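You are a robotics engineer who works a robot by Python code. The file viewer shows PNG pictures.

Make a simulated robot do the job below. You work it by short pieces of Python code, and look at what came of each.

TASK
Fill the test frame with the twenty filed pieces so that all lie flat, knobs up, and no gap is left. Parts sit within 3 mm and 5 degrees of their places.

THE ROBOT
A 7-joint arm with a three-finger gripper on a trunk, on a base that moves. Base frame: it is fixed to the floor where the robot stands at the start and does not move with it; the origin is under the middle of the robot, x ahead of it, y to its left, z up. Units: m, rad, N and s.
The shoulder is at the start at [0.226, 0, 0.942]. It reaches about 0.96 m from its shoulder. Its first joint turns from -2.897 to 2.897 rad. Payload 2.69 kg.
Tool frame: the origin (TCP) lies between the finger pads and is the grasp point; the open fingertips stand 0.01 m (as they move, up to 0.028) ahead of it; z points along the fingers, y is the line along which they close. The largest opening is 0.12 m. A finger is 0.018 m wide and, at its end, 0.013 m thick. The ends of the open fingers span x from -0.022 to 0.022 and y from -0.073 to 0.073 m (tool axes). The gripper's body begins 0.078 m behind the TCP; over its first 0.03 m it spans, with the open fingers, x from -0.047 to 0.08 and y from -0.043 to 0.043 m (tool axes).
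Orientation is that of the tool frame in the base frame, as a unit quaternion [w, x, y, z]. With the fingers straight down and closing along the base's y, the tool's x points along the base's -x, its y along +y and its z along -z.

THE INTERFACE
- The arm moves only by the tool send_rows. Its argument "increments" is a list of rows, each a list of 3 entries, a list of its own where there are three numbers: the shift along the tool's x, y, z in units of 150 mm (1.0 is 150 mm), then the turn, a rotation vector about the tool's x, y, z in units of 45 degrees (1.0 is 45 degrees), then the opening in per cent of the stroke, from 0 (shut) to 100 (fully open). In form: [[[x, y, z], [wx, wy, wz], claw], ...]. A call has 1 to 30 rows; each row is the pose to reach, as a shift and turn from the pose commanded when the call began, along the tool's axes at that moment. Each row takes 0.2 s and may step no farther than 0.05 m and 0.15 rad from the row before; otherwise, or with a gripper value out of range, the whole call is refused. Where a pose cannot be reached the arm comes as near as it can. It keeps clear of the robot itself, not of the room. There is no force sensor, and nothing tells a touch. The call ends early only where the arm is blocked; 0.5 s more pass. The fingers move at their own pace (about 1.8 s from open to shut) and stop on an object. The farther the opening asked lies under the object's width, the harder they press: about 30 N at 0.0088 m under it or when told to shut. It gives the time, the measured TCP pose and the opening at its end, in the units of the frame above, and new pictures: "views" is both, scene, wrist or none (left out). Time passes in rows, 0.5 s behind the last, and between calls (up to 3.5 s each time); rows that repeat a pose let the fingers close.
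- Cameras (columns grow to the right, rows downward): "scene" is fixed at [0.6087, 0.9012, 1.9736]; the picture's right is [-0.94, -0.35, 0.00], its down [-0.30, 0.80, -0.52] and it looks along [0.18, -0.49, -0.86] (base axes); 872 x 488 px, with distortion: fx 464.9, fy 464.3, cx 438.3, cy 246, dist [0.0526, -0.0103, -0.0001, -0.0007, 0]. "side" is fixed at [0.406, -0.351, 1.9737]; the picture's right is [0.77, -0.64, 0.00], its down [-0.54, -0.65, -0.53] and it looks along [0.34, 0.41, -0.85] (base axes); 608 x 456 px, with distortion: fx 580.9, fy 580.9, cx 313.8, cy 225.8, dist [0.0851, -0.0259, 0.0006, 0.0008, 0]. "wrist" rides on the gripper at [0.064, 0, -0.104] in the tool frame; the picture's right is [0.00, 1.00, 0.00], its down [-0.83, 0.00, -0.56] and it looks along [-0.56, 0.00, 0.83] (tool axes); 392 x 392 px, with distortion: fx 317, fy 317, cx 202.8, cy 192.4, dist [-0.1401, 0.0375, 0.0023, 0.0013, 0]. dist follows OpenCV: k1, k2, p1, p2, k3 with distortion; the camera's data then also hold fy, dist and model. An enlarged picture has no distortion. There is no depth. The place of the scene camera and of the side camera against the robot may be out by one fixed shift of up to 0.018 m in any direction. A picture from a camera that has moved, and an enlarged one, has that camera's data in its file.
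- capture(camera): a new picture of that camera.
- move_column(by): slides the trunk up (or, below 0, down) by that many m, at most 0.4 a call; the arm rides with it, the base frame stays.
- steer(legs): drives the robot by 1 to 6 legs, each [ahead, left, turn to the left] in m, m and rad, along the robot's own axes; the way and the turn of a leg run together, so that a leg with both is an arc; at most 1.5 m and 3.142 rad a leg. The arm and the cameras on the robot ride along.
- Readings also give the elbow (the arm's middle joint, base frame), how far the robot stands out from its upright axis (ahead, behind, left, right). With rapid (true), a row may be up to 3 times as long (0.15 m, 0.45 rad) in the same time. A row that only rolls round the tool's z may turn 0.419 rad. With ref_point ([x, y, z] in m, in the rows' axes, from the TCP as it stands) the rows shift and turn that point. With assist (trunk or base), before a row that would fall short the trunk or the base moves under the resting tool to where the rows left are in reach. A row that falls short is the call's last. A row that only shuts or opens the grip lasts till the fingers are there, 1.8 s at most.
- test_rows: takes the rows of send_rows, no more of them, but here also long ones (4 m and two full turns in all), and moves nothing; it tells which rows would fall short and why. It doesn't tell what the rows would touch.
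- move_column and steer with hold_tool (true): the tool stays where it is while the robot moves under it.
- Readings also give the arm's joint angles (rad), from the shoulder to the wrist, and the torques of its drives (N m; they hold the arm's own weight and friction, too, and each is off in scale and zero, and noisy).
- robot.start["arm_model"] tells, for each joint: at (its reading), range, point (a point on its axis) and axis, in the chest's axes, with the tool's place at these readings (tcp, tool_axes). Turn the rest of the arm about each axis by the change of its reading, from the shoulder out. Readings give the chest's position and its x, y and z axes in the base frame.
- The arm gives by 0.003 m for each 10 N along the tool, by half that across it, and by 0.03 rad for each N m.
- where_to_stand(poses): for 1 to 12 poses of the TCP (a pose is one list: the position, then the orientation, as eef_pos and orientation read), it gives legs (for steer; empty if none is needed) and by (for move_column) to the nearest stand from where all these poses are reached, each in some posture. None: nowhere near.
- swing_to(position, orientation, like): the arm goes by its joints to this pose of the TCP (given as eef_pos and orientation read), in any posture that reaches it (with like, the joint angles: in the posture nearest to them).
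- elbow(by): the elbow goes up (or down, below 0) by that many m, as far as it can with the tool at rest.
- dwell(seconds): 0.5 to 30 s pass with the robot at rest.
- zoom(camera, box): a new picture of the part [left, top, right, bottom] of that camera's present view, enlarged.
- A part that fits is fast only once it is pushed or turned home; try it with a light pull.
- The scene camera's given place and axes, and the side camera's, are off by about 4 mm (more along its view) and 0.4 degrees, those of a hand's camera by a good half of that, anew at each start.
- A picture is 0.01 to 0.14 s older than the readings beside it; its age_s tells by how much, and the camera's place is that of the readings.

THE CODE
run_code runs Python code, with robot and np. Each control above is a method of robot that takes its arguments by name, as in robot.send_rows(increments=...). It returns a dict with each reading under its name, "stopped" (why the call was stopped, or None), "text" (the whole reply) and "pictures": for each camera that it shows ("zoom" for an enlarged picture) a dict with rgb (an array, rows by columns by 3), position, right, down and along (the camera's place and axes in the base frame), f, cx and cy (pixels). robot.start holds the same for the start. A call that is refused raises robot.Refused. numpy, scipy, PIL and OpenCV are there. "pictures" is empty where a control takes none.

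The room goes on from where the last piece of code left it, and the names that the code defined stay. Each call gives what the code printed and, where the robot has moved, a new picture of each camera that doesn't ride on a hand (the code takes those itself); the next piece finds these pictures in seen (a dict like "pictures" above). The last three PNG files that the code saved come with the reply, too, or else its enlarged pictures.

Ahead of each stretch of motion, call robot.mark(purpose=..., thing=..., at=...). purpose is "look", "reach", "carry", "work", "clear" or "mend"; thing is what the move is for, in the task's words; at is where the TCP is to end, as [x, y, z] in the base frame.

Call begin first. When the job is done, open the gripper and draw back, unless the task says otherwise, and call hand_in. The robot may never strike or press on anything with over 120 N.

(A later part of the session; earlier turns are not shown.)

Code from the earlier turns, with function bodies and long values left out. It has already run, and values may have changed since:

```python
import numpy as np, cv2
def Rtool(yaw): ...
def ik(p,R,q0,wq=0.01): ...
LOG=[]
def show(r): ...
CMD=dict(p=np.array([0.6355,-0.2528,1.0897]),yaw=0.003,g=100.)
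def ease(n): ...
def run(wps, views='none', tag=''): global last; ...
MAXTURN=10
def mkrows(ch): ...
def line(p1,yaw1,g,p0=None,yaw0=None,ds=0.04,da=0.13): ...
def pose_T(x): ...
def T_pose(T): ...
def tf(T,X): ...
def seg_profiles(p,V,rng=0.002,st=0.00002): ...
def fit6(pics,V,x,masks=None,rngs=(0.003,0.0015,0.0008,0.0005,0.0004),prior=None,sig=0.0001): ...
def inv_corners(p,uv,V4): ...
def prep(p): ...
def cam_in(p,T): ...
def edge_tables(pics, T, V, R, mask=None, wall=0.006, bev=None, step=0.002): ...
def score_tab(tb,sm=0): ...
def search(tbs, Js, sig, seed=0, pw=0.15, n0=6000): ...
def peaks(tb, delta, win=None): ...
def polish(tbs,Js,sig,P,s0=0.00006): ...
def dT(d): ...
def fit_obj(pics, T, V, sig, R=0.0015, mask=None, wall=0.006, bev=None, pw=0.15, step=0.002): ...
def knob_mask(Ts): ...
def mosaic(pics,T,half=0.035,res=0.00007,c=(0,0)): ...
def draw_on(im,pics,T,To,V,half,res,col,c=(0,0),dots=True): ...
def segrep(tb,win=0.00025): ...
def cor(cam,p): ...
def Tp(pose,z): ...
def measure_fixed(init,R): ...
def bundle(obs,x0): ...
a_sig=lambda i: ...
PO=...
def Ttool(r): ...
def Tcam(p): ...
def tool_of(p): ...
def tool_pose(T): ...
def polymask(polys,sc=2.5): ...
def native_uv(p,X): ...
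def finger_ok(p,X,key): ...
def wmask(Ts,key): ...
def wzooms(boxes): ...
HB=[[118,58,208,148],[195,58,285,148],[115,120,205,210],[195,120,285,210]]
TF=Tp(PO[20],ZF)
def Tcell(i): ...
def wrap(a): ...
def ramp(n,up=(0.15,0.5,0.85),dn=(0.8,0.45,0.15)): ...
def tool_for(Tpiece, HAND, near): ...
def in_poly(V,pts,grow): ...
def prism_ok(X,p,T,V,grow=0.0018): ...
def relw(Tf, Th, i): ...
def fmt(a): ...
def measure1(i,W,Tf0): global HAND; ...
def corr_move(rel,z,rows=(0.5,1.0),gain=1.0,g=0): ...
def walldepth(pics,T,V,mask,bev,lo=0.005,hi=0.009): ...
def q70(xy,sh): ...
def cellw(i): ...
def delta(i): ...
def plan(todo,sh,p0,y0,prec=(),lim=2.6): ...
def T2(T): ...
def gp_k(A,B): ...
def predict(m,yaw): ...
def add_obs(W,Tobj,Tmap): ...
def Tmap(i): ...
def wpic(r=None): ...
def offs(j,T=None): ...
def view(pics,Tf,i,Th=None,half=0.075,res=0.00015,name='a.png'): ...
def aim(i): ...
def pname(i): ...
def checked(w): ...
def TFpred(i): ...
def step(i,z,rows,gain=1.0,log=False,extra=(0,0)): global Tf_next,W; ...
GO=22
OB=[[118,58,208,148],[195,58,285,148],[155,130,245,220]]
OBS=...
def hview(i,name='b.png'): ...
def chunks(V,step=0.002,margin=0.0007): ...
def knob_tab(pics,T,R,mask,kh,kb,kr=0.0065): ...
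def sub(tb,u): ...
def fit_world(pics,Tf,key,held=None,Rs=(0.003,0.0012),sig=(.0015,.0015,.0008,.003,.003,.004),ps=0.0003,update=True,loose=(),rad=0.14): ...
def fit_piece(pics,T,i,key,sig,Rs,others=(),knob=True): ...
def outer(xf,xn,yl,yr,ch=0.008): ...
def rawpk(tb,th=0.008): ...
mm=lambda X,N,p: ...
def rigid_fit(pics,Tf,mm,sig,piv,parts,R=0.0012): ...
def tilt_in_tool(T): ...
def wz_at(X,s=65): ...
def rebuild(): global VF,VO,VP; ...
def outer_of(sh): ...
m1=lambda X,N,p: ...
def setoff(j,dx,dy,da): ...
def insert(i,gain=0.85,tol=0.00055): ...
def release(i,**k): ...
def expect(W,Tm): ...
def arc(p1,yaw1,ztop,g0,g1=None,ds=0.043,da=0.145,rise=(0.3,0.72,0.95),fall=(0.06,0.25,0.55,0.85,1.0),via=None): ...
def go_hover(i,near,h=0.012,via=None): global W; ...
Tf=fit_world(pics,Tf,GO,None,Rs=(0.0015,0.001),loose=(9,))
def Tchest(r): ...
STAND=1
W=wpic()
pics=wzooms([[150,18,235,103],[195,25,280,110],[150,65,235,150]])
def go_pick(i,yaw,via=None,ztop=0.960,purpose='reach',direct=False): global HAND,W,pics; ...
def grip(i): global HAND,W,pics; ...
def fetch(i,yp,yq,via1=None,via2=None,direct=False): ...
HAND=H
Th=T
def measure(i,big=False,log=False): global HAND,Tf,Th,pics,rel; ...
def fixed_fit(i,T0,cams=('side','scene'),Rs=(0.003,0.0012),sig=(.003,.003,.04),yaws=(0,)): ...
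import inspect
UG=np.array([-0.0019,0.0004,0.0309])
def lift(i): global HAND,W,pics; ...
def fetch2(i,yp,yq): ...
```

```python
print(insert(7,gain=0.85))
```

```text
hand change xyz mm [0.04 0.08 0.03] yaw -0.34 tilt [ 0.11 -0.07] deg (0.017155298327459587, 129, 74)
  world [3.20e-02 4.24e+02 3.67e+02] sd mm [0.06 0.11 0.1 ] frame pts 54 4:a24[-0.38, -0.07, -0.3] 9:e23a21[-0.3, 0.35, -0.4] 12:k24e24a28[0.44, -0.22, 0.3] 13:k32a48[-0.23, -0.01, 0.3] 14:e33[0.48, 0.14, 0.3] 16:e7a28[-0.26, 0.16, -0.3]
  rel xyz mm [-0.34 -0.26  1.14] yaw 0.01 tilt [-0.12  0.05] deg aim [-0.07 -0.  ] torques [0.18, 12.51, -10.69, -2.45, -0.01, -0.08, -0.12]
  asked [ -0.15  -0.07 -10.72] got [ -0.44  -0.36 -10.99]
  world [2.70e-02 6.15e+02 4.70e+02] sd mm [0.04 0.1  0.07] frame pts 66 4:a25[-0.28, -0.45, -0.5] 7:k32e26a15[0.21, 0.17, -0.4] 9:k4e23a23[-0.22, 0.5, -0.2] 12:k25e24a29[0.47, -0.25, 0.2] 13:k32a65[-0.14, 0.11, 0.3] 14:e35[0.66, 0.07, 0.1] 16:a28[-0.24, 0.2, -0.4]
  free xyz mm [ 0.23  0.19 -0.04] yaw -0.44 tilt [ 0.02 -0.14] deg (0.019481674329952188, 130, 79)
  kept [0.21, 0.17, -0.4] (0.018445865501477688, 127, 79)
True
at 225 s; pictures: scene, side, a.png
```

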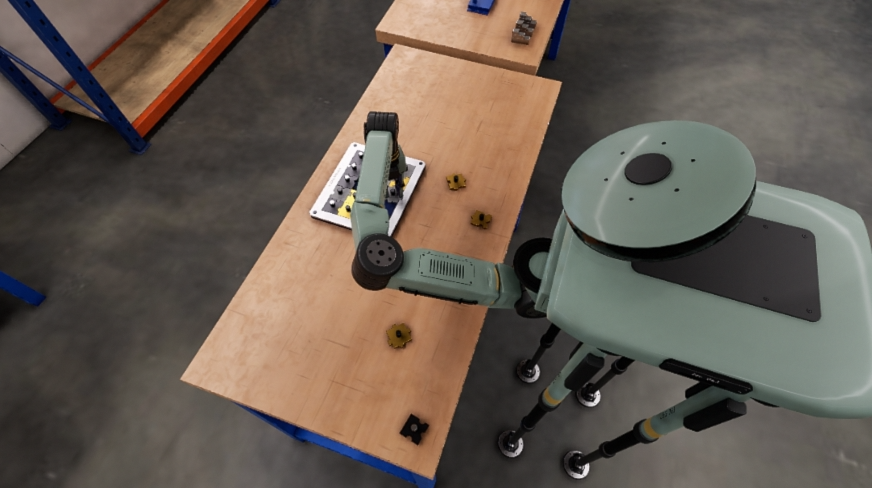

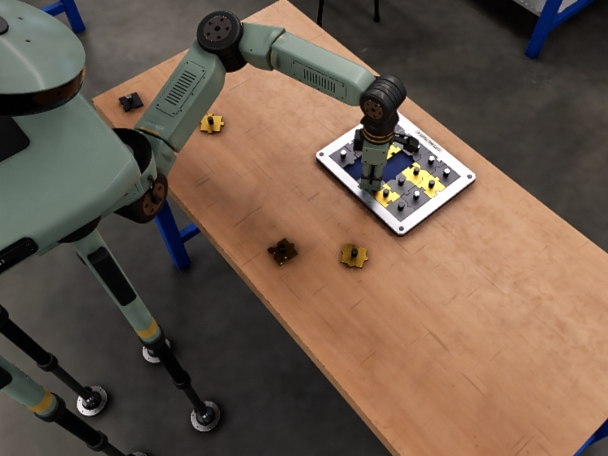

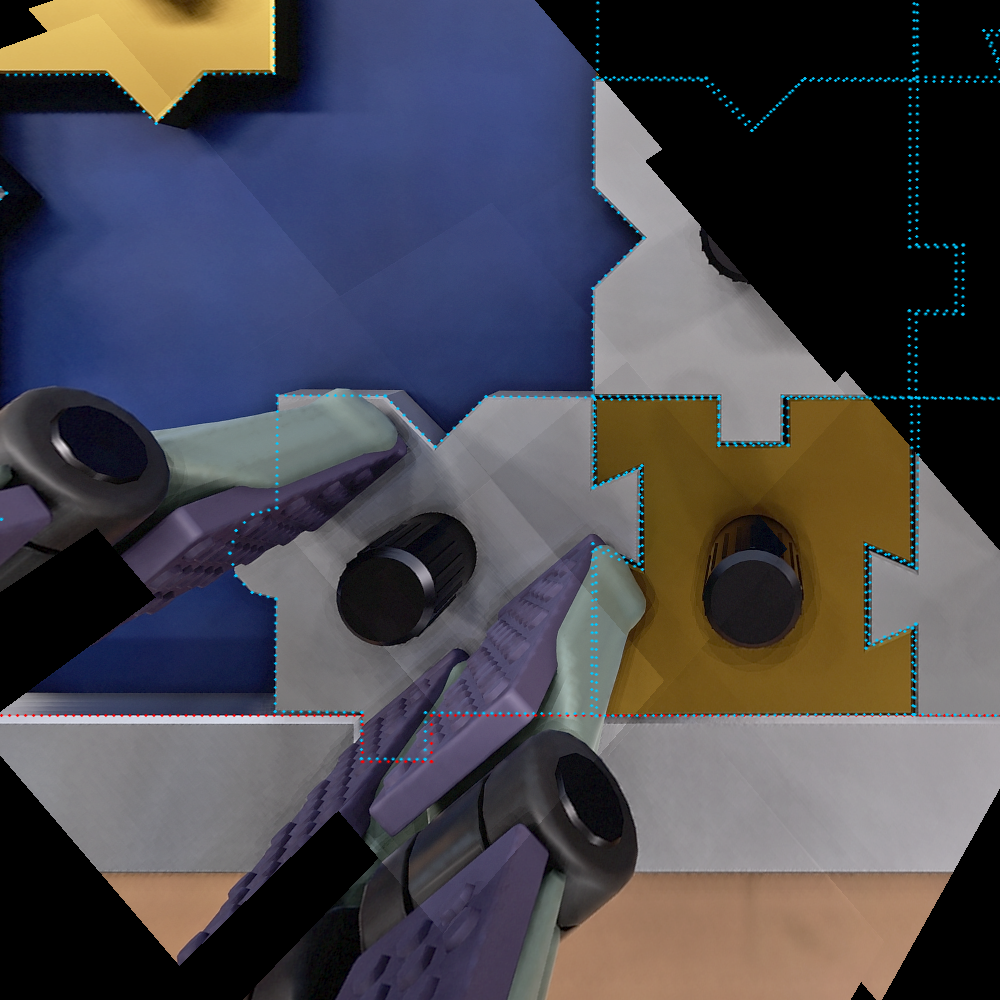

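```python
print(fetch2(0,136,-33))
```

```text
Traceback (most recent call last):
  File "code102", line 1, in <module>
    print(fetch2(0,136,-33))
          ~~~~~~^^^^^^^^^^^
  File "code100", line 15, in fetch2
    if not go_pick(i,np.radians(yp)):
           ~~~~~~~^^^^^^^^^^^^^^^^^^
  File "code77", line 12, in go_pick
    checked(w)
    ~~~~~~~^^^
RuntimeError: would fall short: row 19, 20, 21, 22, 23 (row 19: the arm would meet the robot's body; short by 0.006 m and 0.0 rad; another posture of the arm reaches the last pose; with assist the robot looks for a place from which the rows are in reach)
at 225 s; pictures: scene, side
```

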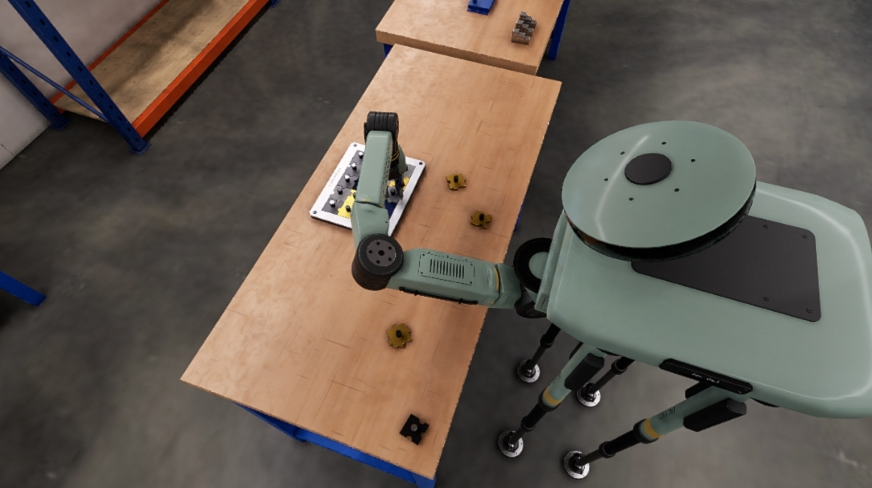

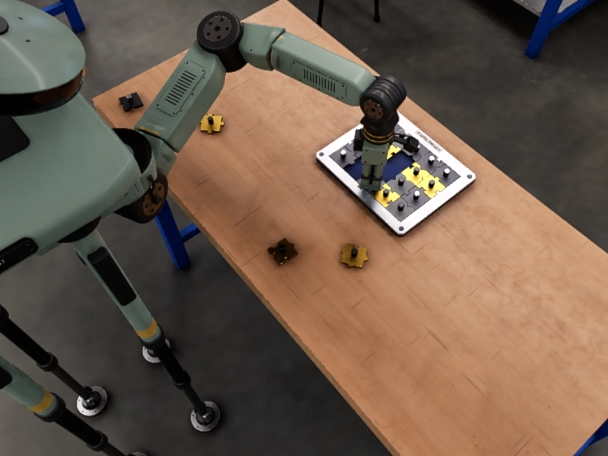

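```python
def test_pick(i,yd,via=None):
    yaw=np.radians(yd);e,ey=predict(PO[i],yaw);p1=Tmap(i)[:3,3]+e-Rtool(yaw)@UG
    w=arc(p1,yaw,0.960,GO,via=via,rise=(0.35,0.8,1.0),fall=(0.05,0.2,0.55,0.88,1.0))
    r=robot.test_rows(increments=mkrows(w));return len(w),r['text'][:230]
for yd in (136,160,180,200,220,240,260):
    for via in (None,(1.0,0.6),(0.8,0.4)):
        try: print(yd,via,test_pick(0,yd,via))
        except Exception as e: print(yd,via,'ERR',e)
```

```text
136 None (23, "would fall short: row 19, 20, 21, 22, 23 (row 19: the arm would meet the robot's body; short by 0.006 m and 0.0 rad; another posture of the arm reaches the last pose; with assist the robot looks for a place from which the rows are")
136 (1.0, 0.6) (23, "would fall short: row 19, 20, 21, 22, 23 (row 19: the arm would meet the robot's body; short by 0.008 m and 0.0 rad; another posture of the arm reaches the last pose; with assist the robot looks for a place from which the rows are")
136 (0.8, 0.4) (23, "would fall short: row 19, 20, 21, 22, 23 (row 19: the arm would meet the robot's body; short by 0.02 m and 0.0 rad; another posture of the arm reaches the last pose; with assist the robot looks for a place from which the rows are ")
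160 None (23, "would fall short: row 19, 20, 21, 22, 23 (row 19: the arm would meet the robot's body; short by 0.008 m and 0.0 rad; another posture of the arm reaches the last pose; with assist the robot looks for a place from which the rows are")
160 (1.0, 0.6) (23, "would fall short: row 20, 21, 22, 23 (row 20: the arm would meet the robot's body; short by 0.01 m and 0.0 rad; another posture of the arm reaches the last pose; with assist the robot looks for a place from which the rows are in r")
160 (0.8, 0.4) (23, "would fall short: row 19, 20, 21, 22, 23 (row 19: the arm would meet the robot's body; short by 0.021 m and 0.017 rad; another posture of the arm reaches the last pose; with assist the robot looks for a place from which the rows a")
180 None (23, "would fall short: row 19, 20, 21, 22, 23 (row 19: the arm would meet the robot's body; short by 0.008 m and 0.017 rad; another posture of the arm reaches the last pose; with assist the robot looks for a place from which the rows a")
180 (1.0, 0.6) (23, "would fall short: row 20, 21, 22, 23 (row 20: the arm would meet the robot's body; short by 0.01 m and 0.0 rad; another posture of the arm reaches the last pose; with assist the robot looks for a place from which the rows are in r")
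180 (0.8, 0.4) (23, "would fall short: row 19, 20, 21, 22, 23 (row 19: the arm would meet the robot's body; short by 0.021 m and 0.035 rad; another posture of the arm reaches the last pose; with assist the robot looks for a place from which the rows a")
200 None (23, "would fall short: row 19, 20, 21, 22, 23 (row 19: the arm would meet the robot's body; short by 0.008 m and 0.017 rad; another posture of the arm reaches the last pose; with assist the robot looks for a place from which the rows a")
200 (1.0, 0.6) (23, "would fall short: row 19, 20, 21, 22, 23 (row 19: the arm would meet the robot's body; short by 0.006 m and 0.017 rad; another posture of the arm reaches the last pose; with assist the robot looks for a place from which the rows a")
200 (0.8, 0.4) (23, "would fall short: row 18, 19, 20, 21, 22, 23 (row 18: the arm would meet the robot's body; short by 0.004 m and 0.0 rad; another posture of the arm reaches the last pose; with assist the robot looks for a place from which the rows")
220 None (23, "would fall short: row 19, 20, 21, 22, 23 (row 19: the arm would meet the robot's body; short by 0.008 m and 0.017 rad; another posture of the arm reaches the last pose; with assist the robot looks for a place from which the rows a")
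220 (1.0, 0.6) (23, "would fall short: row 19, 20, 21, 22, 23 (row 19: the arm would meet the robot's body; short by 0.008 m and 0.017 rad; another posture of the arm reaches the last pose; with assist the robot looks for a place from which the rows a")
220 (0.8, 0.4) (23, "would fall short: row 18, 19, 20, 21, 22, 23 (row 18: the arm would meet the robot's body; short by 0.004 m and 0.017 rad; another posture of the arm reaches the last pose; with assist the robot looks for a place from which the ro")
240 None (23, "would fall short: row 19, 20, 21, 22, 23 (row 19: the arm would meet the robot's body; short by 0.008 m and 0.017 rad; another posture of the arm reaches the last pose; with assist the robot looks for a place from which the rows a")
240 (1.0, 0.6) (23, "would fall short: row 19, 20, 21, 22, 23 (row 19: the arm would meet the robot's body; short by 0.018 m and 0.052 rad; another posture of the arm reaches the last pose; with assist the robot looks for a place from which the rows a")
240 (0.8, 0.4) (23, "would fall short: row 18, 19, 20, 21, 22, 23 (row 18: the arm would meet the robot's body; short by 0.004 m and 0.017 rad; another posture of the arm reaches the last pose; with assist the robot looks for a place from which the ro")
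260 None (23, "would fall short: row 19, 20, 21, 22, 23 (row 19: the arm would meet the robot's body; short by 0.009 m and 0.035 rad; another posture of the arm reaches the last pose; with assist the robot looks for a place from which the rows a")
260 (1.0, 0.6) (23, "would fall short: row 19, 20, 21, 22, 23 (row 19: the arm would meet the robot's body; short by 0.017 m and 0.052 rad; another posture of the arm reaches the last pose; with assist the robot looks for a place from which the rows a")
260 (0.8, 0.4) (23, "would fall short: row 18, 19, 20, 21, 22, 23 (row 18: the arm would meet the robot's body; short by 0.004 m and 0.017 rad; another posture of the arm reaches the last pose; with assist the robot looks for a place from which the ro")
at 225 s; pictures: scene, side
```

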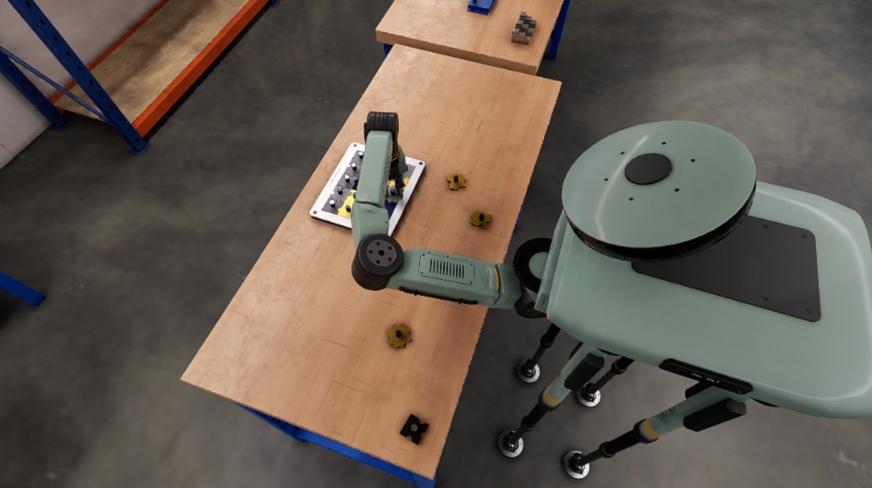

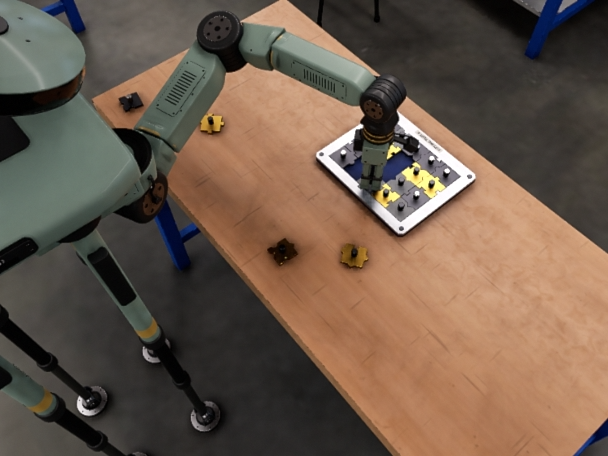

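```python
def test_shift(i,yd,dx,dy=0,via=None,dz=0):
    yaw=np.radians(yd);e,ey=predict(PO[i],yaw);p1=Tmap(i)[:3,3]+e-Rtool(yaw)@UG+[dx,dy,dz]
    w=arc(p1,yaw,0.960,GO,via=via,rise=(0.35,0.8,1.0),fall=(0.05,0.2,0.55,0.88,1.0))
    r=robot.test_rows(increments=mkrows(w));return len(w),r['text'][:130]
for dx in (0.01,0.02,0.03,0.04,0.05,0.06,0.08):
    print(dx,test_shift(0,136,dx))
for dy in (-0.03,-0.06,-0.09):
    print('dy',dy,test_shift(0,136,0,dy))
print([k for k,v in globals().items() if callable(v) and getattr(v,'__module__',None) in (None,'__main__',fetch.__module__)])
print(robot.start['arm_model'])
print([ (t,np.round(c['p'],4),r['robot x, y, heading']) for t,c,r in LOG if not t.startswith(('close','hover','reach','lift','open','step'))])
print(STAND,len(OBS),OBS[-1])
```

```text
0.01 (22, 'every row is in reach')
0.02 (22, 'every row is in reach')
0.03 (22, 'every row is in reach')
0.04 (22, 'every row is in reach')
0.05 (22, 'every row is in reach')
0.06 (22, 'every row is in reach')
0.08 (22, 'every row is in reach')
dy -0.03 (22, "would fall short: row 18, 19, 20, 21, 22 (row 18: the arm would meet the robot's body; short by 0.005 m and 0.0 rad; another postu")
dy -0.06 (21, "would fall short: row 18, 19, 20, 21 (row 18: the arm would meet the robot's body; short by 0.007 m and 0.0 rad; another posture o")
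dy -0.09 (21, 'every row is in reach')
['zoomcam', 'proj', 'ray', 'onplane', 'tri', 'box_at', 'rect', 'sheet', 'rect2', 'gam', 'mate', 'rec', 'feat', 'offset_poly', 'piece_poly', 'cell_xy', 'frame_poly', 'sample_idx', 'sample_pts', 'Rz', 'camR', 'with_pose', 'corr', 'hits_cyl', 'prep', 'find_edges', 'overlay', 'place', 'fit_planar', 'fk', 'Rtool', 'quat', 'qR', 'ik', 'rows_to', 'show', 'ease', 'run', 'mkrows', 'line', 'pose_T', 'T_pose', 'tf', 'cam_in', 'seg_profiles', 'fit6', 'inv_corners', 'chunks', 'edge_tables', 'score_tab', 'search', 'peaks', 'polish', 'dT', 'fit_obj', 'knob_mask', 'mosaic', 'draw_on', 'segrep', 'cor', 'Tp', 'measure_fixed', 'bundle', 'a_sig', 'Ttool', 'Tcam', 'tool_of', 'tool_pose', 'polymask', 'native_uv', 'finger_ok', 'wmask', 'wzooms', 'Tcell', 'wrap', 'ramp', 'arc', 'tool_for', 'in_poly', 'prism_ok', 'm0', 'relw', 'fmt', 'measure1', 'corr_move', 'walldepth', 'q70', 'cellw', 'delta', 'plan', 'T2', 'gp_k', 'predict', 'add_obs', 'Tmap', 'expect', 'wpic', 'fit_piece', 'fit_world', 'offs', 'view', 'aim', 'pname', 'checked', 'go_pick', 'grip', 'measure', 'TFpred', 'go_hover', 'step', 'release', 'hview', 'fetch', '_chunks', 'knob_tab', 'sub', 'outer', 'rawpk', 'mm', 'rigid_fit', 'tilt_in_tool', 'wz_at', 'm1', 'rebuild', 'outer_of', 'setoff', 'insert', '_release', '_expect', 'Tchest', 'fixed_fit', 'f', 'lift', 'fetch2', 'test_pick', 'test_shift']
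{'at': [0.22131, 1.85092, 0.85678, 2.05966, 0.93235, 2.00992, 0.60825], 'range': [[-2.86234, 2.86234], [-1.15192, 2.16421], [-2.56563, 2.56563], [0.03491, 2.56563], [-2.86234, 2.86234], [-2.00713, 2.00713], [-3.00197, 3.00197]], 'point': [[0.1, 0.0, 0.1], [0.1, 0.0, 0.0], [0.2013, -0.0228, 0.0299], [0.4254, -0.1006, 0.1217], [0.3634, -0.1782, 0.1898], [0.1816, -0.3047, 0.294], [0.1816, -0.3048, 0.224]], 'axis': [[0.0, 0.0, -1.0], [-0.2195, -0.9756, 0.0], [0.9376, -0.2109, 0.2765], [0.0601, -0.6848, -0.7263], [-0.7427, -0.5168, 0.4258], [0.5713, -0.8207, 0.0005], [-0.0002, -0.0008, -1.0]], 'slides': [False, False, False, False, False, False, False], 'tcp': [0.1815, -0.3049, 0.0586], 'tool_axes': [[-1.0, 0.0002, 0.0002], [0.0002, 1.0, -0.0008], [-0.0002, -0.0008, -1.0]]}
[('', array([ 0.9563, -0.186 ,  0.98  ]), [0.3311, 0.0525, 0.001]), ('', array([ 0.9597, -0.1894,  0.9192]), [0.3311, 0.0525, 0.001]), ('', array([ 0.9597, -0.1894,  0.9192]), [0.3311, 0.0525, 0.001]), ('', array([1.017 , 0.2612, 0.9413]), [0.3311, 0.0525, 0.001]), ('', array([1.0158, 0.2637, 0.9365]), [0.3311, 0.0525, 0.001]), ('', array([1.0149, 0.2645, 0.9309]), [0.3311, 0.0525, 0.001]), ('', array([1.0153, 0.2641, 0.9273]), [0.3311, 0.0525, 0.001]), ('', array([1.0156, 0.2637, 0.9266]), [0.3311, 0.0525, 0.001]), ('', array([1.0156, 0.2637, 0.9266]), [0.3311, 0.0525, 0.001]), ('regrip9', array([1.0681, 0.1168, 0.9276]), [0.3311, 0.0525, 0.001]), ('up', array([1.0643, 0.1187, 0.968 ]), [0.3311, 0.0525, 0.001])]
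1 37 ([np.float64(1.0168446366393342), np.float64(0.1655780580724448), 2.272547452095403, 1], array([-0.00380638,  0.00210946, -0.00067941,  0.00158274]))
at 225 s; pictures: scene, side
```

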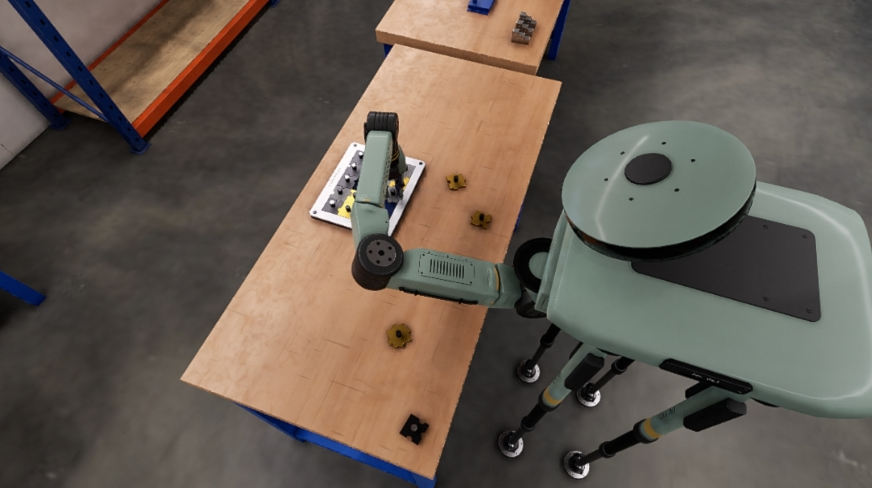

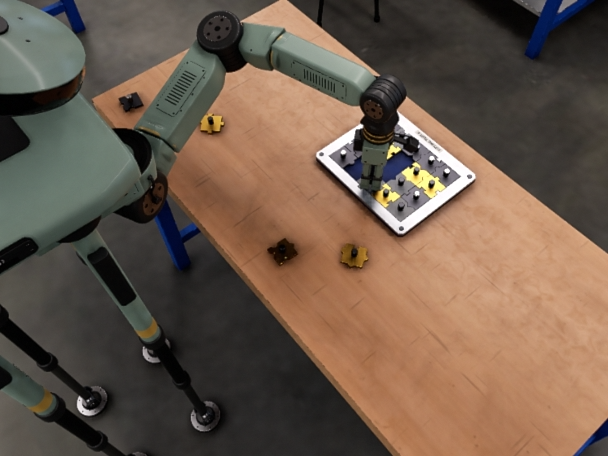

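```python
import linecache
i=0;yaw=np.radians(136);e,ey=predict(PO[i],yaw);pg=Tmap(i)[:3,3]+e-Rtool(yaw)@UG
back=0.03;hd=0.013
p1=np.r_[pg[0]+back*np.cos(hd),pg[1]+back*np.sin(hd),0.960]
w=checked(arc(p1,yaw,0.960,GO,rise=(0.35,0.8,1.0),fall=(0.05,0.2,0.55,0.88,1.0))[:-3])
robot.mark(purpose='reach',thing=pname(i),at=pg.round(4).tolist())
r0=run(w,tag='over0');show(r0)
r=robot.steer(legs=[[-back,0.0,0.0]]);last=r;show(r)
D=Tchest(r)@np.linalg.inv(Tchest(r0));print(T_pose(D))
pA=tf(D,CMD['p']);print('by chest',pA,CMD['yaw']+T_pose(D)[3],'read',r['eef_pos'],'before: read-cmd',np.array(r0['eef_pos'])-CMD['p'],'after',np.array(r['eef_pos'])-pA,'goal',pg)
CMD['p']=pA;CMD['yaw']+=T_pose(D)[3]
W=wpic();pics=wzooms([[130,110,230,210],[190,110,290,210],[150,170,250,270]])
T,Cv,st=fit_piece(pics,expect(W,Tmap(i)),i,GO,[.003,.003,.0015,.004,.004,.015],(0.006,0.002,0.0008))
U=np.linalg.inv(tool_of(W))@T;print('in tool',(U[:3,3]*1e3).round(2),st,'vs expected',fmt(T_pose(np.linalg.inv(expect(W,Tmap(i)))@T)))
HAND=U;hview(i)
```

```text
{'time_s': 228.9, 'eef_pos': [0.754, 0.7414, 0.958], 'orientation': [0.002, 0.927, -0.376, 0.001], 'grip_width': 0.0259, 'joint angles': [-2.086, 1.688, 1.185, 2.053, 1.274, 1.852, 0.75], 'elbow': [0.409, 0.7162, 1.0861], 'robot x, y, heading': [0.3394, 0.3894, 0.013], 'chest position': [0.4623, 0.3917, 1.0288], 'stands out': [0.493, 0.306, 0.413, 0.306], 'stopped': None}
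{'time_s': 230.7, 'eef_pos': [0.7247, 0.7404, 0.958], 'orientation': [0.001, 0.927, -0.376, 0.0], 'grip_width': 0.0259, 'joint angles': [-2.039, 1.587, 1.121, 2.054, 1.332, 1.96, 0.716], 'elbow': [0.3906, 0.7261, 1.0481], 'robot x, y, heading': [0.3057, 0.3886, 0.016], 'chest position': [0.432, 0.3914, 1.0303], 'stands out': [0.494, 0.306, 0.417, 0.306], 'stopped': None}
[-3.03000000e-02 -3.00000000e-04  0.00000000e+00 -1.43363119e-18
  0.00000000e+00  0.00000000e+00]
by chest [0.72427243 0.7397517  0.96      ] 2.3736477827122884 read [0.7247, 0.7404, 0.958] before: read-cmd [-0.00057243  0.0013483  -0.002     ] after [ 0.00042757  0.0006483  -0.002     ] goal [0.72457496 0.73966171 0.92008829]
in tool [-1.85 -0.39 71.22] (0.018695581965502847, 98, 68) vs expected xyz mm [ 0.15  0.66 -0.41] yaw 0.08 tilt [0.01 0.01] deg
at 231 s; pictures: scene, side, b.png
```

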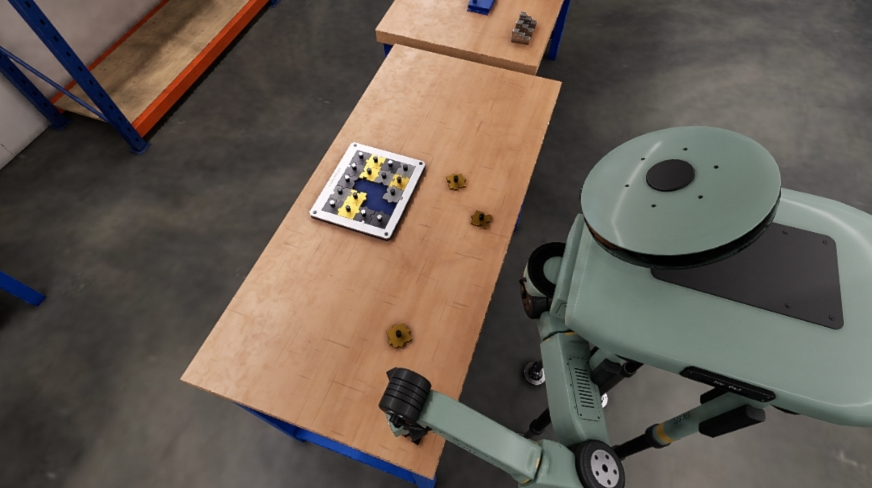

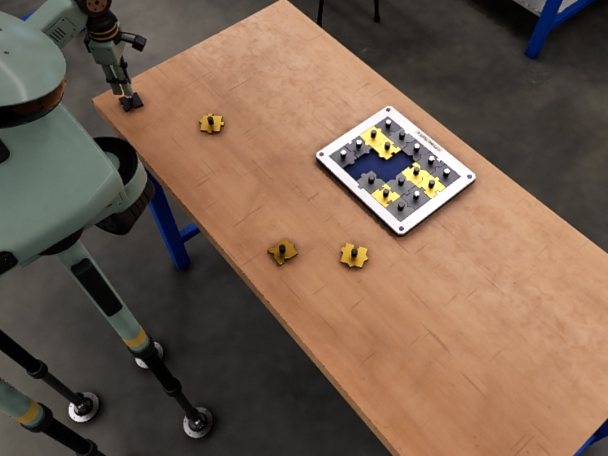

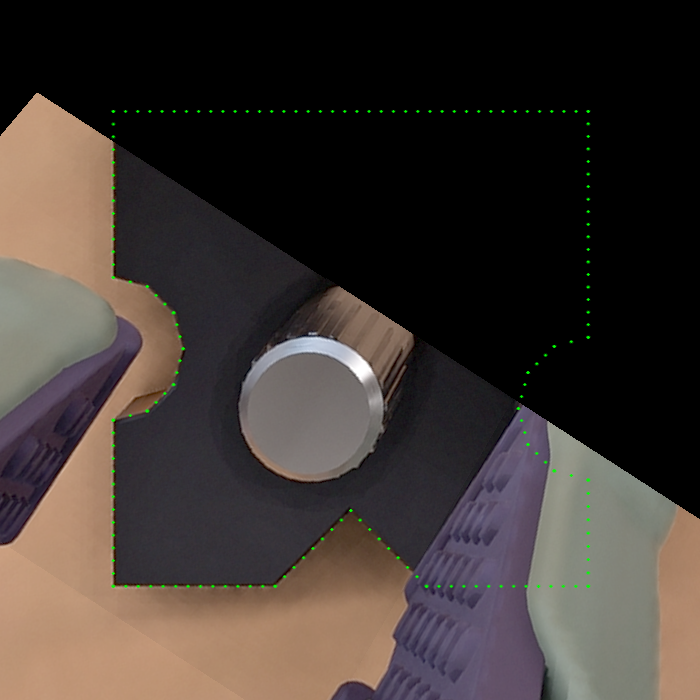

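```python
i=0;y=CMD['yaw'];p0=CMD['p'].copy();d=Rtool(y)@(HAND[:3,3]-UG-[0,0,0.0003])
w=checked([(p0+d*[a,a,b],y,GO) for a,b in ((0.5,0.15),(1,0.5),(1,0.86),(1,1))])
robot.mark(purpose='reach',thing=pname(i),at=(p0+d).round(4).tolist())
r=run(w,views='wrist',tag='reach0');W=wpic(r);show(r)
pics=wzooms(OB);T,Cv,st=fit_piece(pics,expect(W,Tmap(i)),i,GO,[.002,.002,.001,.004,.004,.015],(0.004,0.0015,0.0008))
add_obs(W,T,Tmap(i));U=np.linalg.inv(tool_of(W))@T;print('  knob off middle',((U[:3,3]-UG)*1e3).round(2),st)
HAND=U;d=U[:3,3]-UG
if not(abs(d[0])<0.004 and abs(d[1])<0.004 and abs(d[2])<0.003 and st[0]<0.05 and st[1]>30): print('CHECK REACH');hview(i)
elif not grip(i): print('CHECK GRIP');hview(i)
elif not lift(i): print('CHECK LIFT');hview(i)
else:
    go_hover(i,np.radians(-33));view(pics,Tf,i,Th)
```

```text
{'time_s': 231.8, 'eef_pos': [0.7268, 0.741, 0.9191], 'orientation': [0.001, 0.927, -0.376, 0.001], 'grip_width': 0.0259, 'joint angles': [-2.089, 1.618, 1.246, 2.1, 1.358, 1.827, 0.738], 'elbow': [0.3786, 0.7176, 1.0586], 'robot x, y, heading': [0.3056, 0.3886, 0.016], 'chest position': [0.4317, 0.3909, 1.0282], 'stands out': [0.495, 0.306, 0.412, 0.306], 'stopped': None}
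  map error [-3.28  4.46 -0.27] -0.04 expected [-2.85  2.95  0.42] -0.15
  knob off middle [-1.12 -0.14  0.59] (0.013804845055374845, 138, 78)
  grip 0.0118 in hand [-2.96  0.4  31.59] turned xyz mm [-0.03 -0.15 -0.1 ] yaw 0.15 tilt [-0.1   0.09] deg (0.014775329510813721, 98, 57)
  lifted: width 0.0118 hand change xyz mm [ 0.22 -0.29 -0.  ] yaw -0.59 tilt [0.06 0.09] deg (0.010584890063972655, 98, 56)
{'time_s': 239.5, 'eef_pos': [1.0131, 0.2127, 0.938], 'orientation': [-0.003, 0.28, 0.96, -0.003], 'grip_width': 0.0118, 'joint angles': [-0.497, 1.773, 1.384, 1.681, 1.34, 1.73, 2.503], 'elbow': [0.859, 0.535, 1.1088], 'robot x, y, heading': [0.3056, 0.3886, 0.016], 'chest position': [0.4323, 0.3898, 1.0312], 'stands out': [0.753, 0.306, 0.306, 0.306], 'stopped': None}
  hand change xyz mm [ 0.03 -0.01 -0.02] yaw -0.16 tilt [ 0.04 -0.03] deg (0.020030924713209268, 97, 56)
  world [3.40e-02 6.87e+02 5.50e+02] sd mm [0.02 0.03 0.06] frame pts 140 4:a20[-0.34, -0.38, -0.4] 7:a24[0.07, 0.02, -0.1] 9:a19[-0.22, 0.31, -0.0] 12:k32a40[0.47, -0.3, 0.3] 13:k32a60[-0.19, -0.12, 0.2] 15:a8[0.44, -0.05, -0.0] 16:k32e12a27[-0.34, 0.1, -0.3] 17:k32a22[0.51, -0.11, 0.1]
  map error [ 1.78 -0.03  0.07] -0.03 expected [-0.43 -1.33 -0.59] -0.05
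  rel xyz mm [-2.26 -1.22 11.32] yaw -0.19 tilt [-0.3   0.21] deg aim [-0.04  0.05] torques [-0.61, 12.68, -10.64, -2.12, 0.11, 0.04, -0.11]
at 240 s; pictures: scene, side, a.png
```

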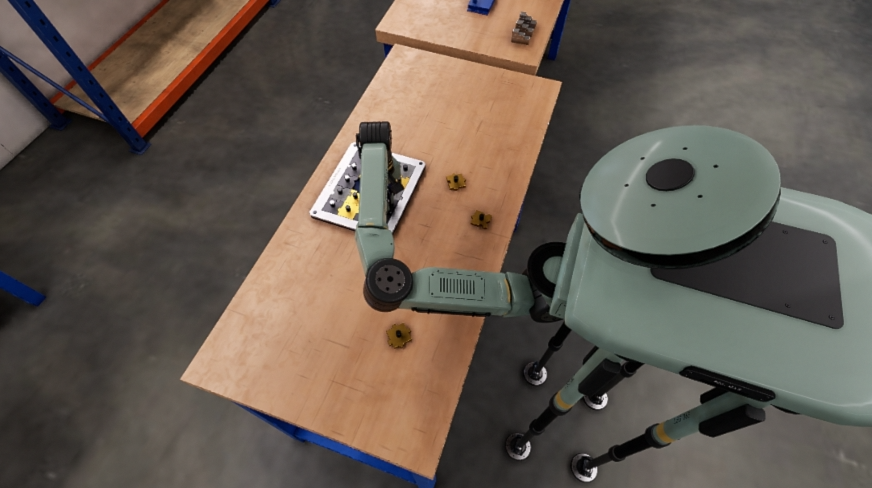

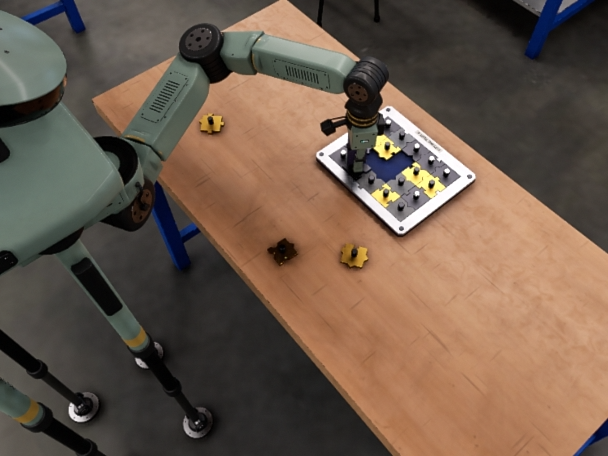

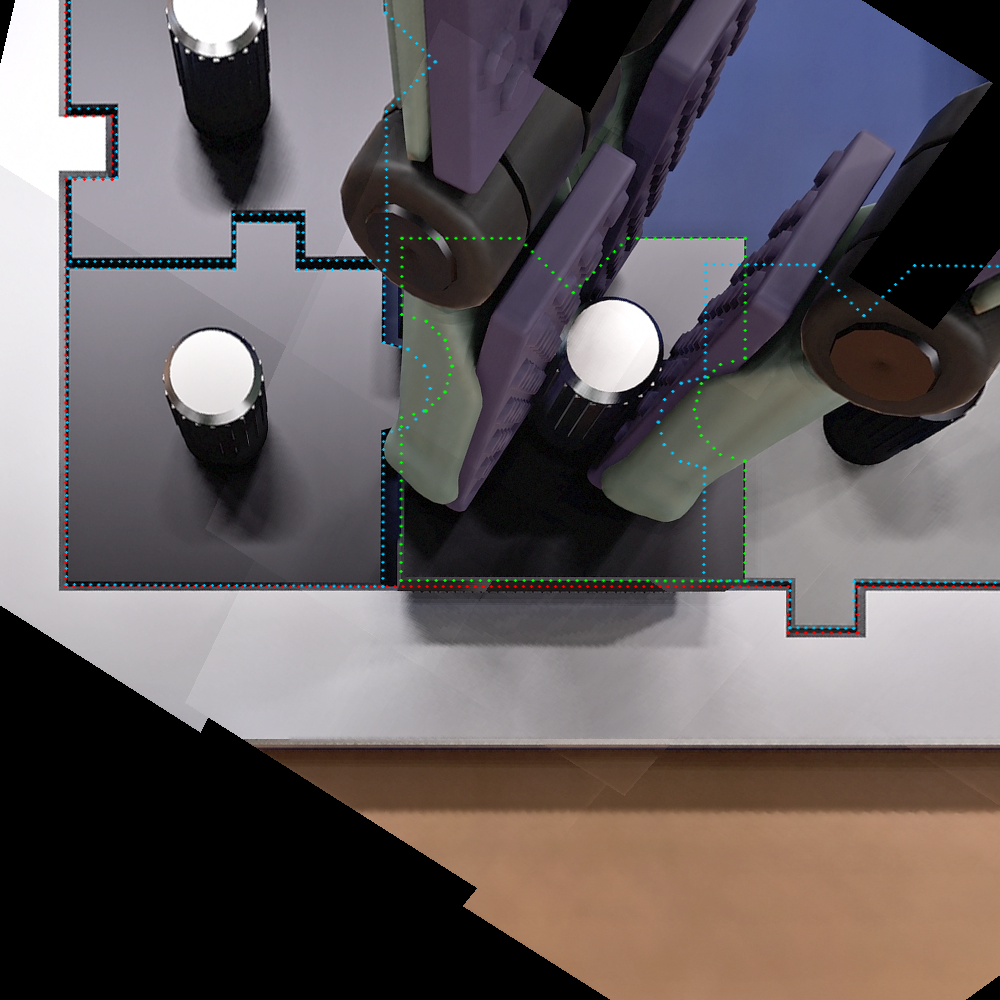

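```python
step(0,0.0014,(0.03,0.16,0.45,0.8,1.0),gain=0.95);view(pics,Tf,0,Th)
```

```text
hand change xyz mm [ 0.01 -0.01 -0.01] yaw 0.00 tilt [0.13 0.12] deg (0.021754299376874054, 95, 56)
  world [3.50e-02 6.57e+02 4.77e+02] sd mm [0.02 0.03 0.07] frame pts 128 4:a13[-0.32, -0.23, -0.6] 7:k12a24[0.1, -0.39, -0.3] 9:a13[-0.1, 0.34, 0.0] 12:k32a37[0.37, -0.25, 0.2] 13:k32a53[-0.22, -0.03, -0.1] 16:k32a24[-0.3, 0.14, -0.1] 17:k21a13[0.31, -0.08, -0.2]
  rel xyz mm [ 0.05 -0.67  1.56] yaw -0.14 tilt [-0.38  0.12] deg aim [-0.03  0.05] torques [0.67, 12.65, -10.66, -1.79, 0.1, -0.04, -0.03]
  asked [ 2.11  1.22 -9.92] got [ 2.31  0.55 -9.76]
at 241 s; pictures: scene, side, a.png
```

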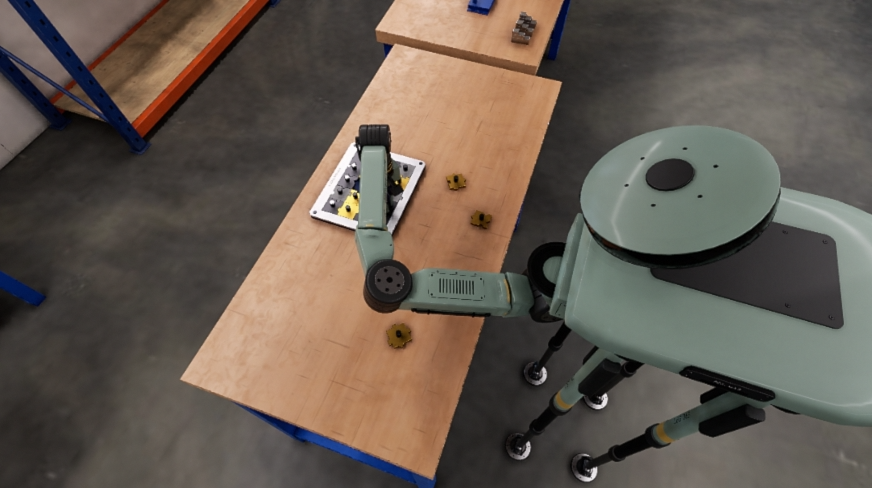

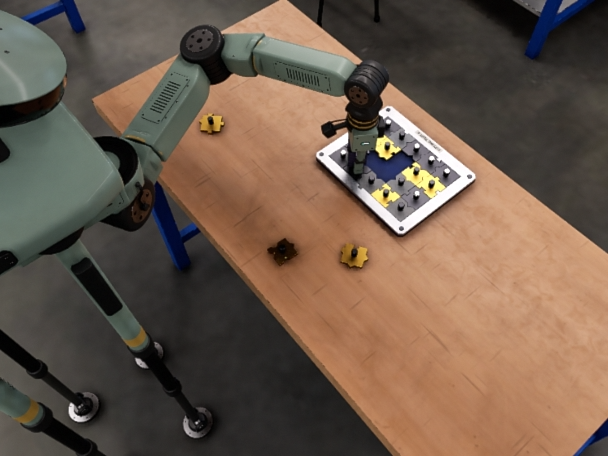

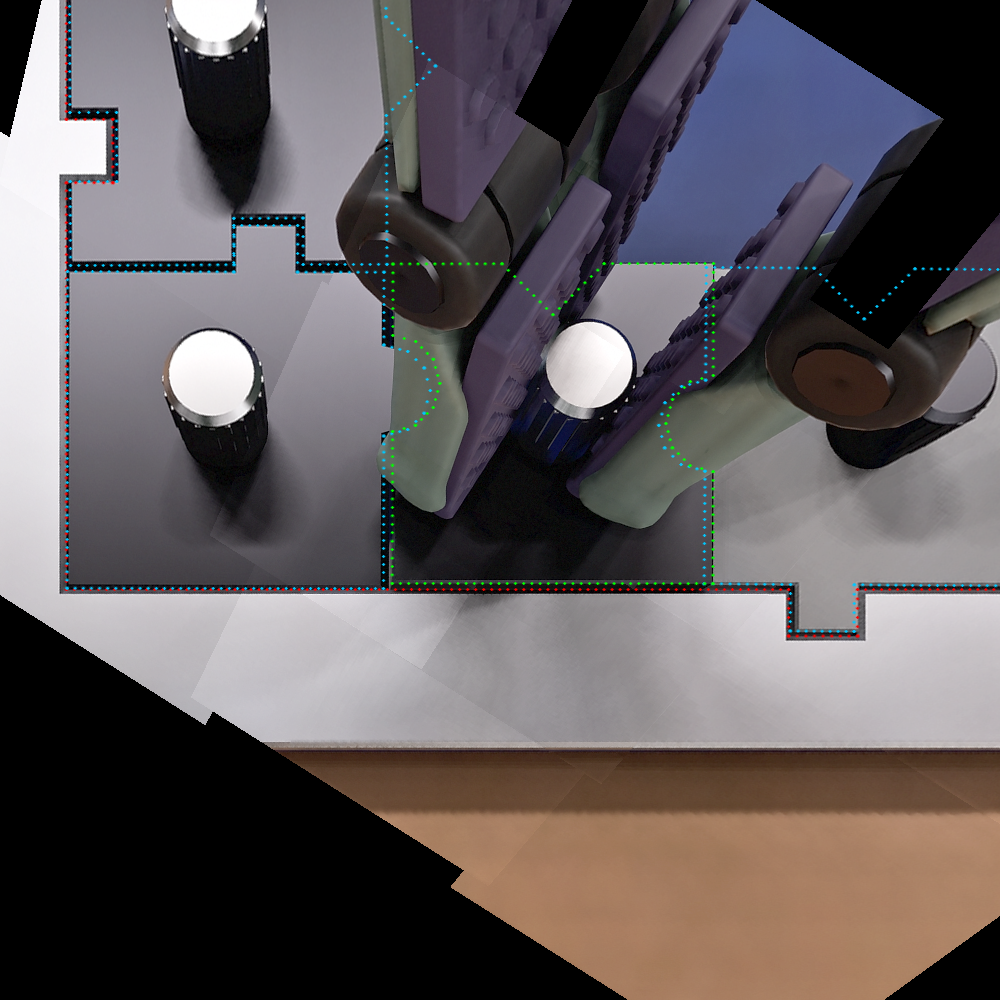

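```python
release(0,gain=0.9);view(pics,Tf,0)
```

```text
world [3.20e-02 7.01e+02 4.75e+02] sd mm [0.02 0.03 0.06] frame pts 152 0:k32e11a13[0.2, -0.71, -0.6] 4:a14[-0.51, -0.26, -0.4] 7:e7a17[0.06, 0.08, -0.2] 12:k32a21[0.48, -0.3, 0.2] 13:k32a24[-0.16, -0.12, -0.3] 16:k32a22[-0.24, 0.08, -0.1] 17:k17a6[0.46, -0.15, 0.0]
  free xyz mm [ 0.17 -0.61 -0.05] yaw -0.00 tilt [0.31 0.16] deg (0.024503241203674437, 139, 79)
  kept [0.16, -0.66, -0.1] (0.02557618088687057, 133, 80)
at 242 s; pictures: scene, side, a.png
```

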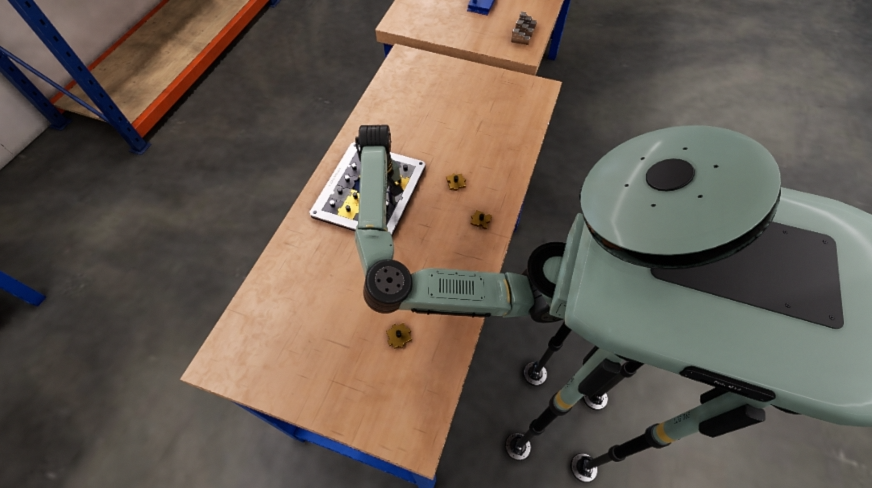

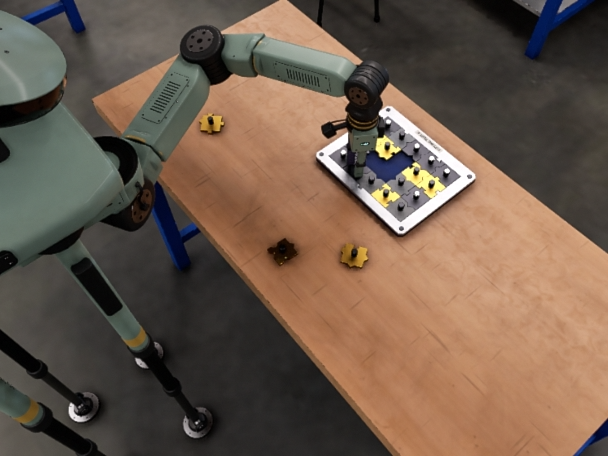

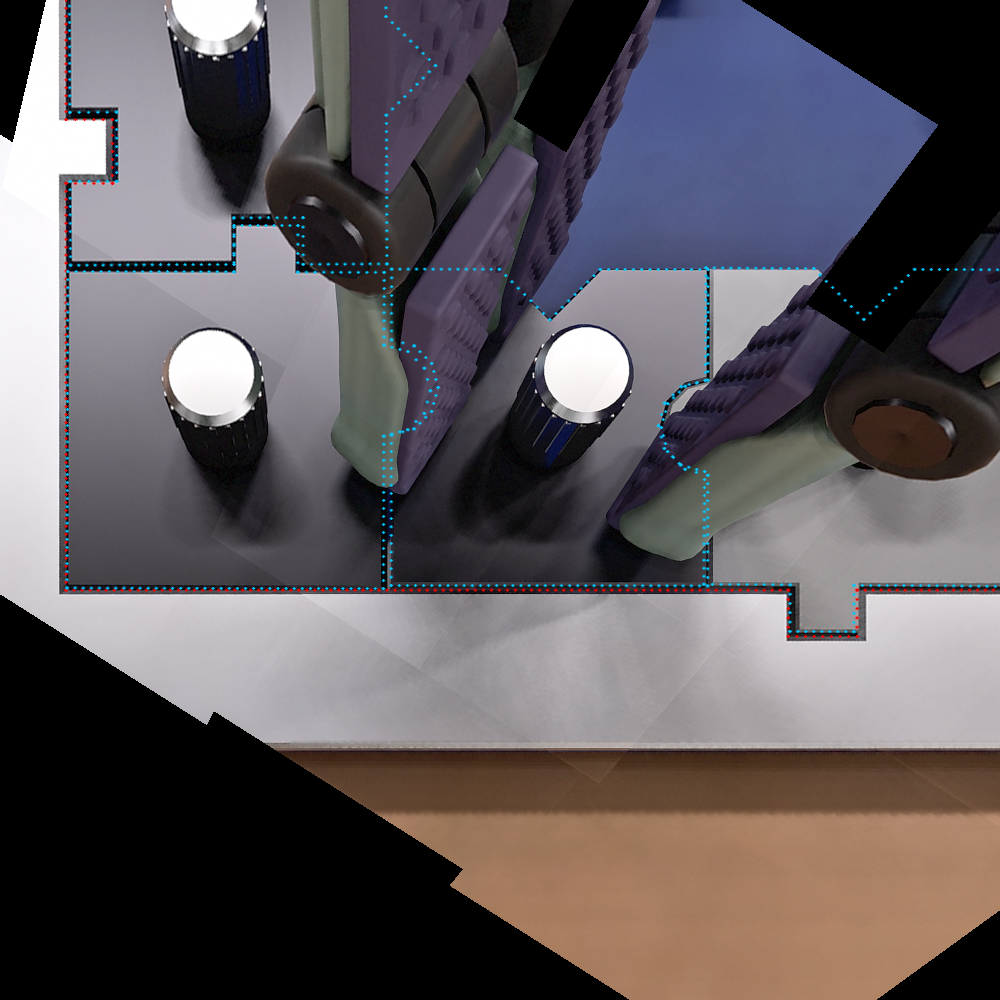

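```python
print('MAXTURN',MAXTURN)
for k in range(len(OBS)-2):
    if OBS[k][0][3]==1: OBS[k][1][:2]+=[0.0009,0.0012]
src=inspect.getsource(lift).replace('def lift(i):','def lift(i,turn=0):').replace('(p+[0,0,0.018],y,0)]','(p+[0,0,0.018],y+turn,0)]')
exec(src)
def fetch2(i,yp,yq,turn=0):
    if not go_pick(i,np.radians(yp)):
        print('CHECK REACH');hview(i);return False
    if not grip(i):
        print('CHECK GRIP');hview(i);return False
    if not lift(i,turn):
        print('CHECK LIFT');hview(i);return False
    go_hover(i,np.radians(yq));view(pics,Tf,i,Th);return True
print(test_pick(10,-33))
assert MAXTURN>np.radians(184.5)-0.14
print(fetch2(10,-33,150,turn=0.14))
```

```text
MAXTURN 10
(14, 'every row is in reach')
{'time_s': 244.8, 'eef_pos': [0.751, 0.1584, 0.9184], 'orientation': [-0.003, 0.284, 0.959, -0.003], 'grip_width': 0.026, 'joint angles': [-0.429, 1.892, 1.29, 2.344, 1.143, 1.534, 1.777], 'elbow': [0.8555, 0.5047, 1.1506], 'robot x, y, heading': [0.3056, 0.3886, 0.016], 'chest position': [0.4319, 0.3895, 1.0284], 'stands out': [0.622, 0.306, 0.306, 0.306], 'stopped': None}
  map error [ 0.81  0.61 -1.11] 0.02 expected [ 0.49  0.44 -0.65] -0.14
  knob off middle [-0.17  0.31  0.46] (0.02145012464981, 138, 79)
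  grip 0.0114 in hand [-2.04  0.56 31.37] turned xyz mm [-0.11 -0.11 -0.01] yaw 0.61 tilt [0.06 0.04] deg (0.018750382491386077, 98, 56)
  lifted: width 0.0114 hand change xyz mm [-0.    0.   -0.01] yaw 0.09 tilt [0.01 0.02] deg (0.017575034847065876, 95, 56)
{'time_s': 252.7, 'eef_pos': [1.0635, 0.2184, 0.9385], 'orientation': [0.001, 0.965, -0.264, -0.002], 'grip_width': 0.0, 'joint angles': [-0.443, 1.932, 1.588, 1.484, 1.204, 1.587, -0.494], 'elbow': [0.8509, 0.5077, 1.1556], 'robot x, y, heading': [0.3056, 0.3886, 0.016], 'chest position': [0.4323, 0.3902, 1.0301], 'stands out': [0.836, 0.306, 0.306, 0.306], 'stopped': None}
Traceback (most recent call last):
  File "code110", line 16, in <module>
    print(fetch2(10,-33,150,turn=0.14))
          ~~~~~~^^^^^^^^^^^^^^^^^^^^^^
  File "code110", line 13, in fetch2
    go_hover(i,np.radians(yq));view(pics,Tf,i,Th);return True
    ~~~~~~~~^^^^^^^^^^^^^^^^^^
  File "code70", line 25, in go_hover
    if r['grip_width']<0.009: raise RuntimeError('piece lost')
                              ^^^^^^^^^^^^^^^^^^^^^^^^^^^^^^^^
RuntimeError: piece lost
at 253 s; pictures: scene, side, 1198_zoom.png, 1199_zoom.png, 1200_zoom.png
```

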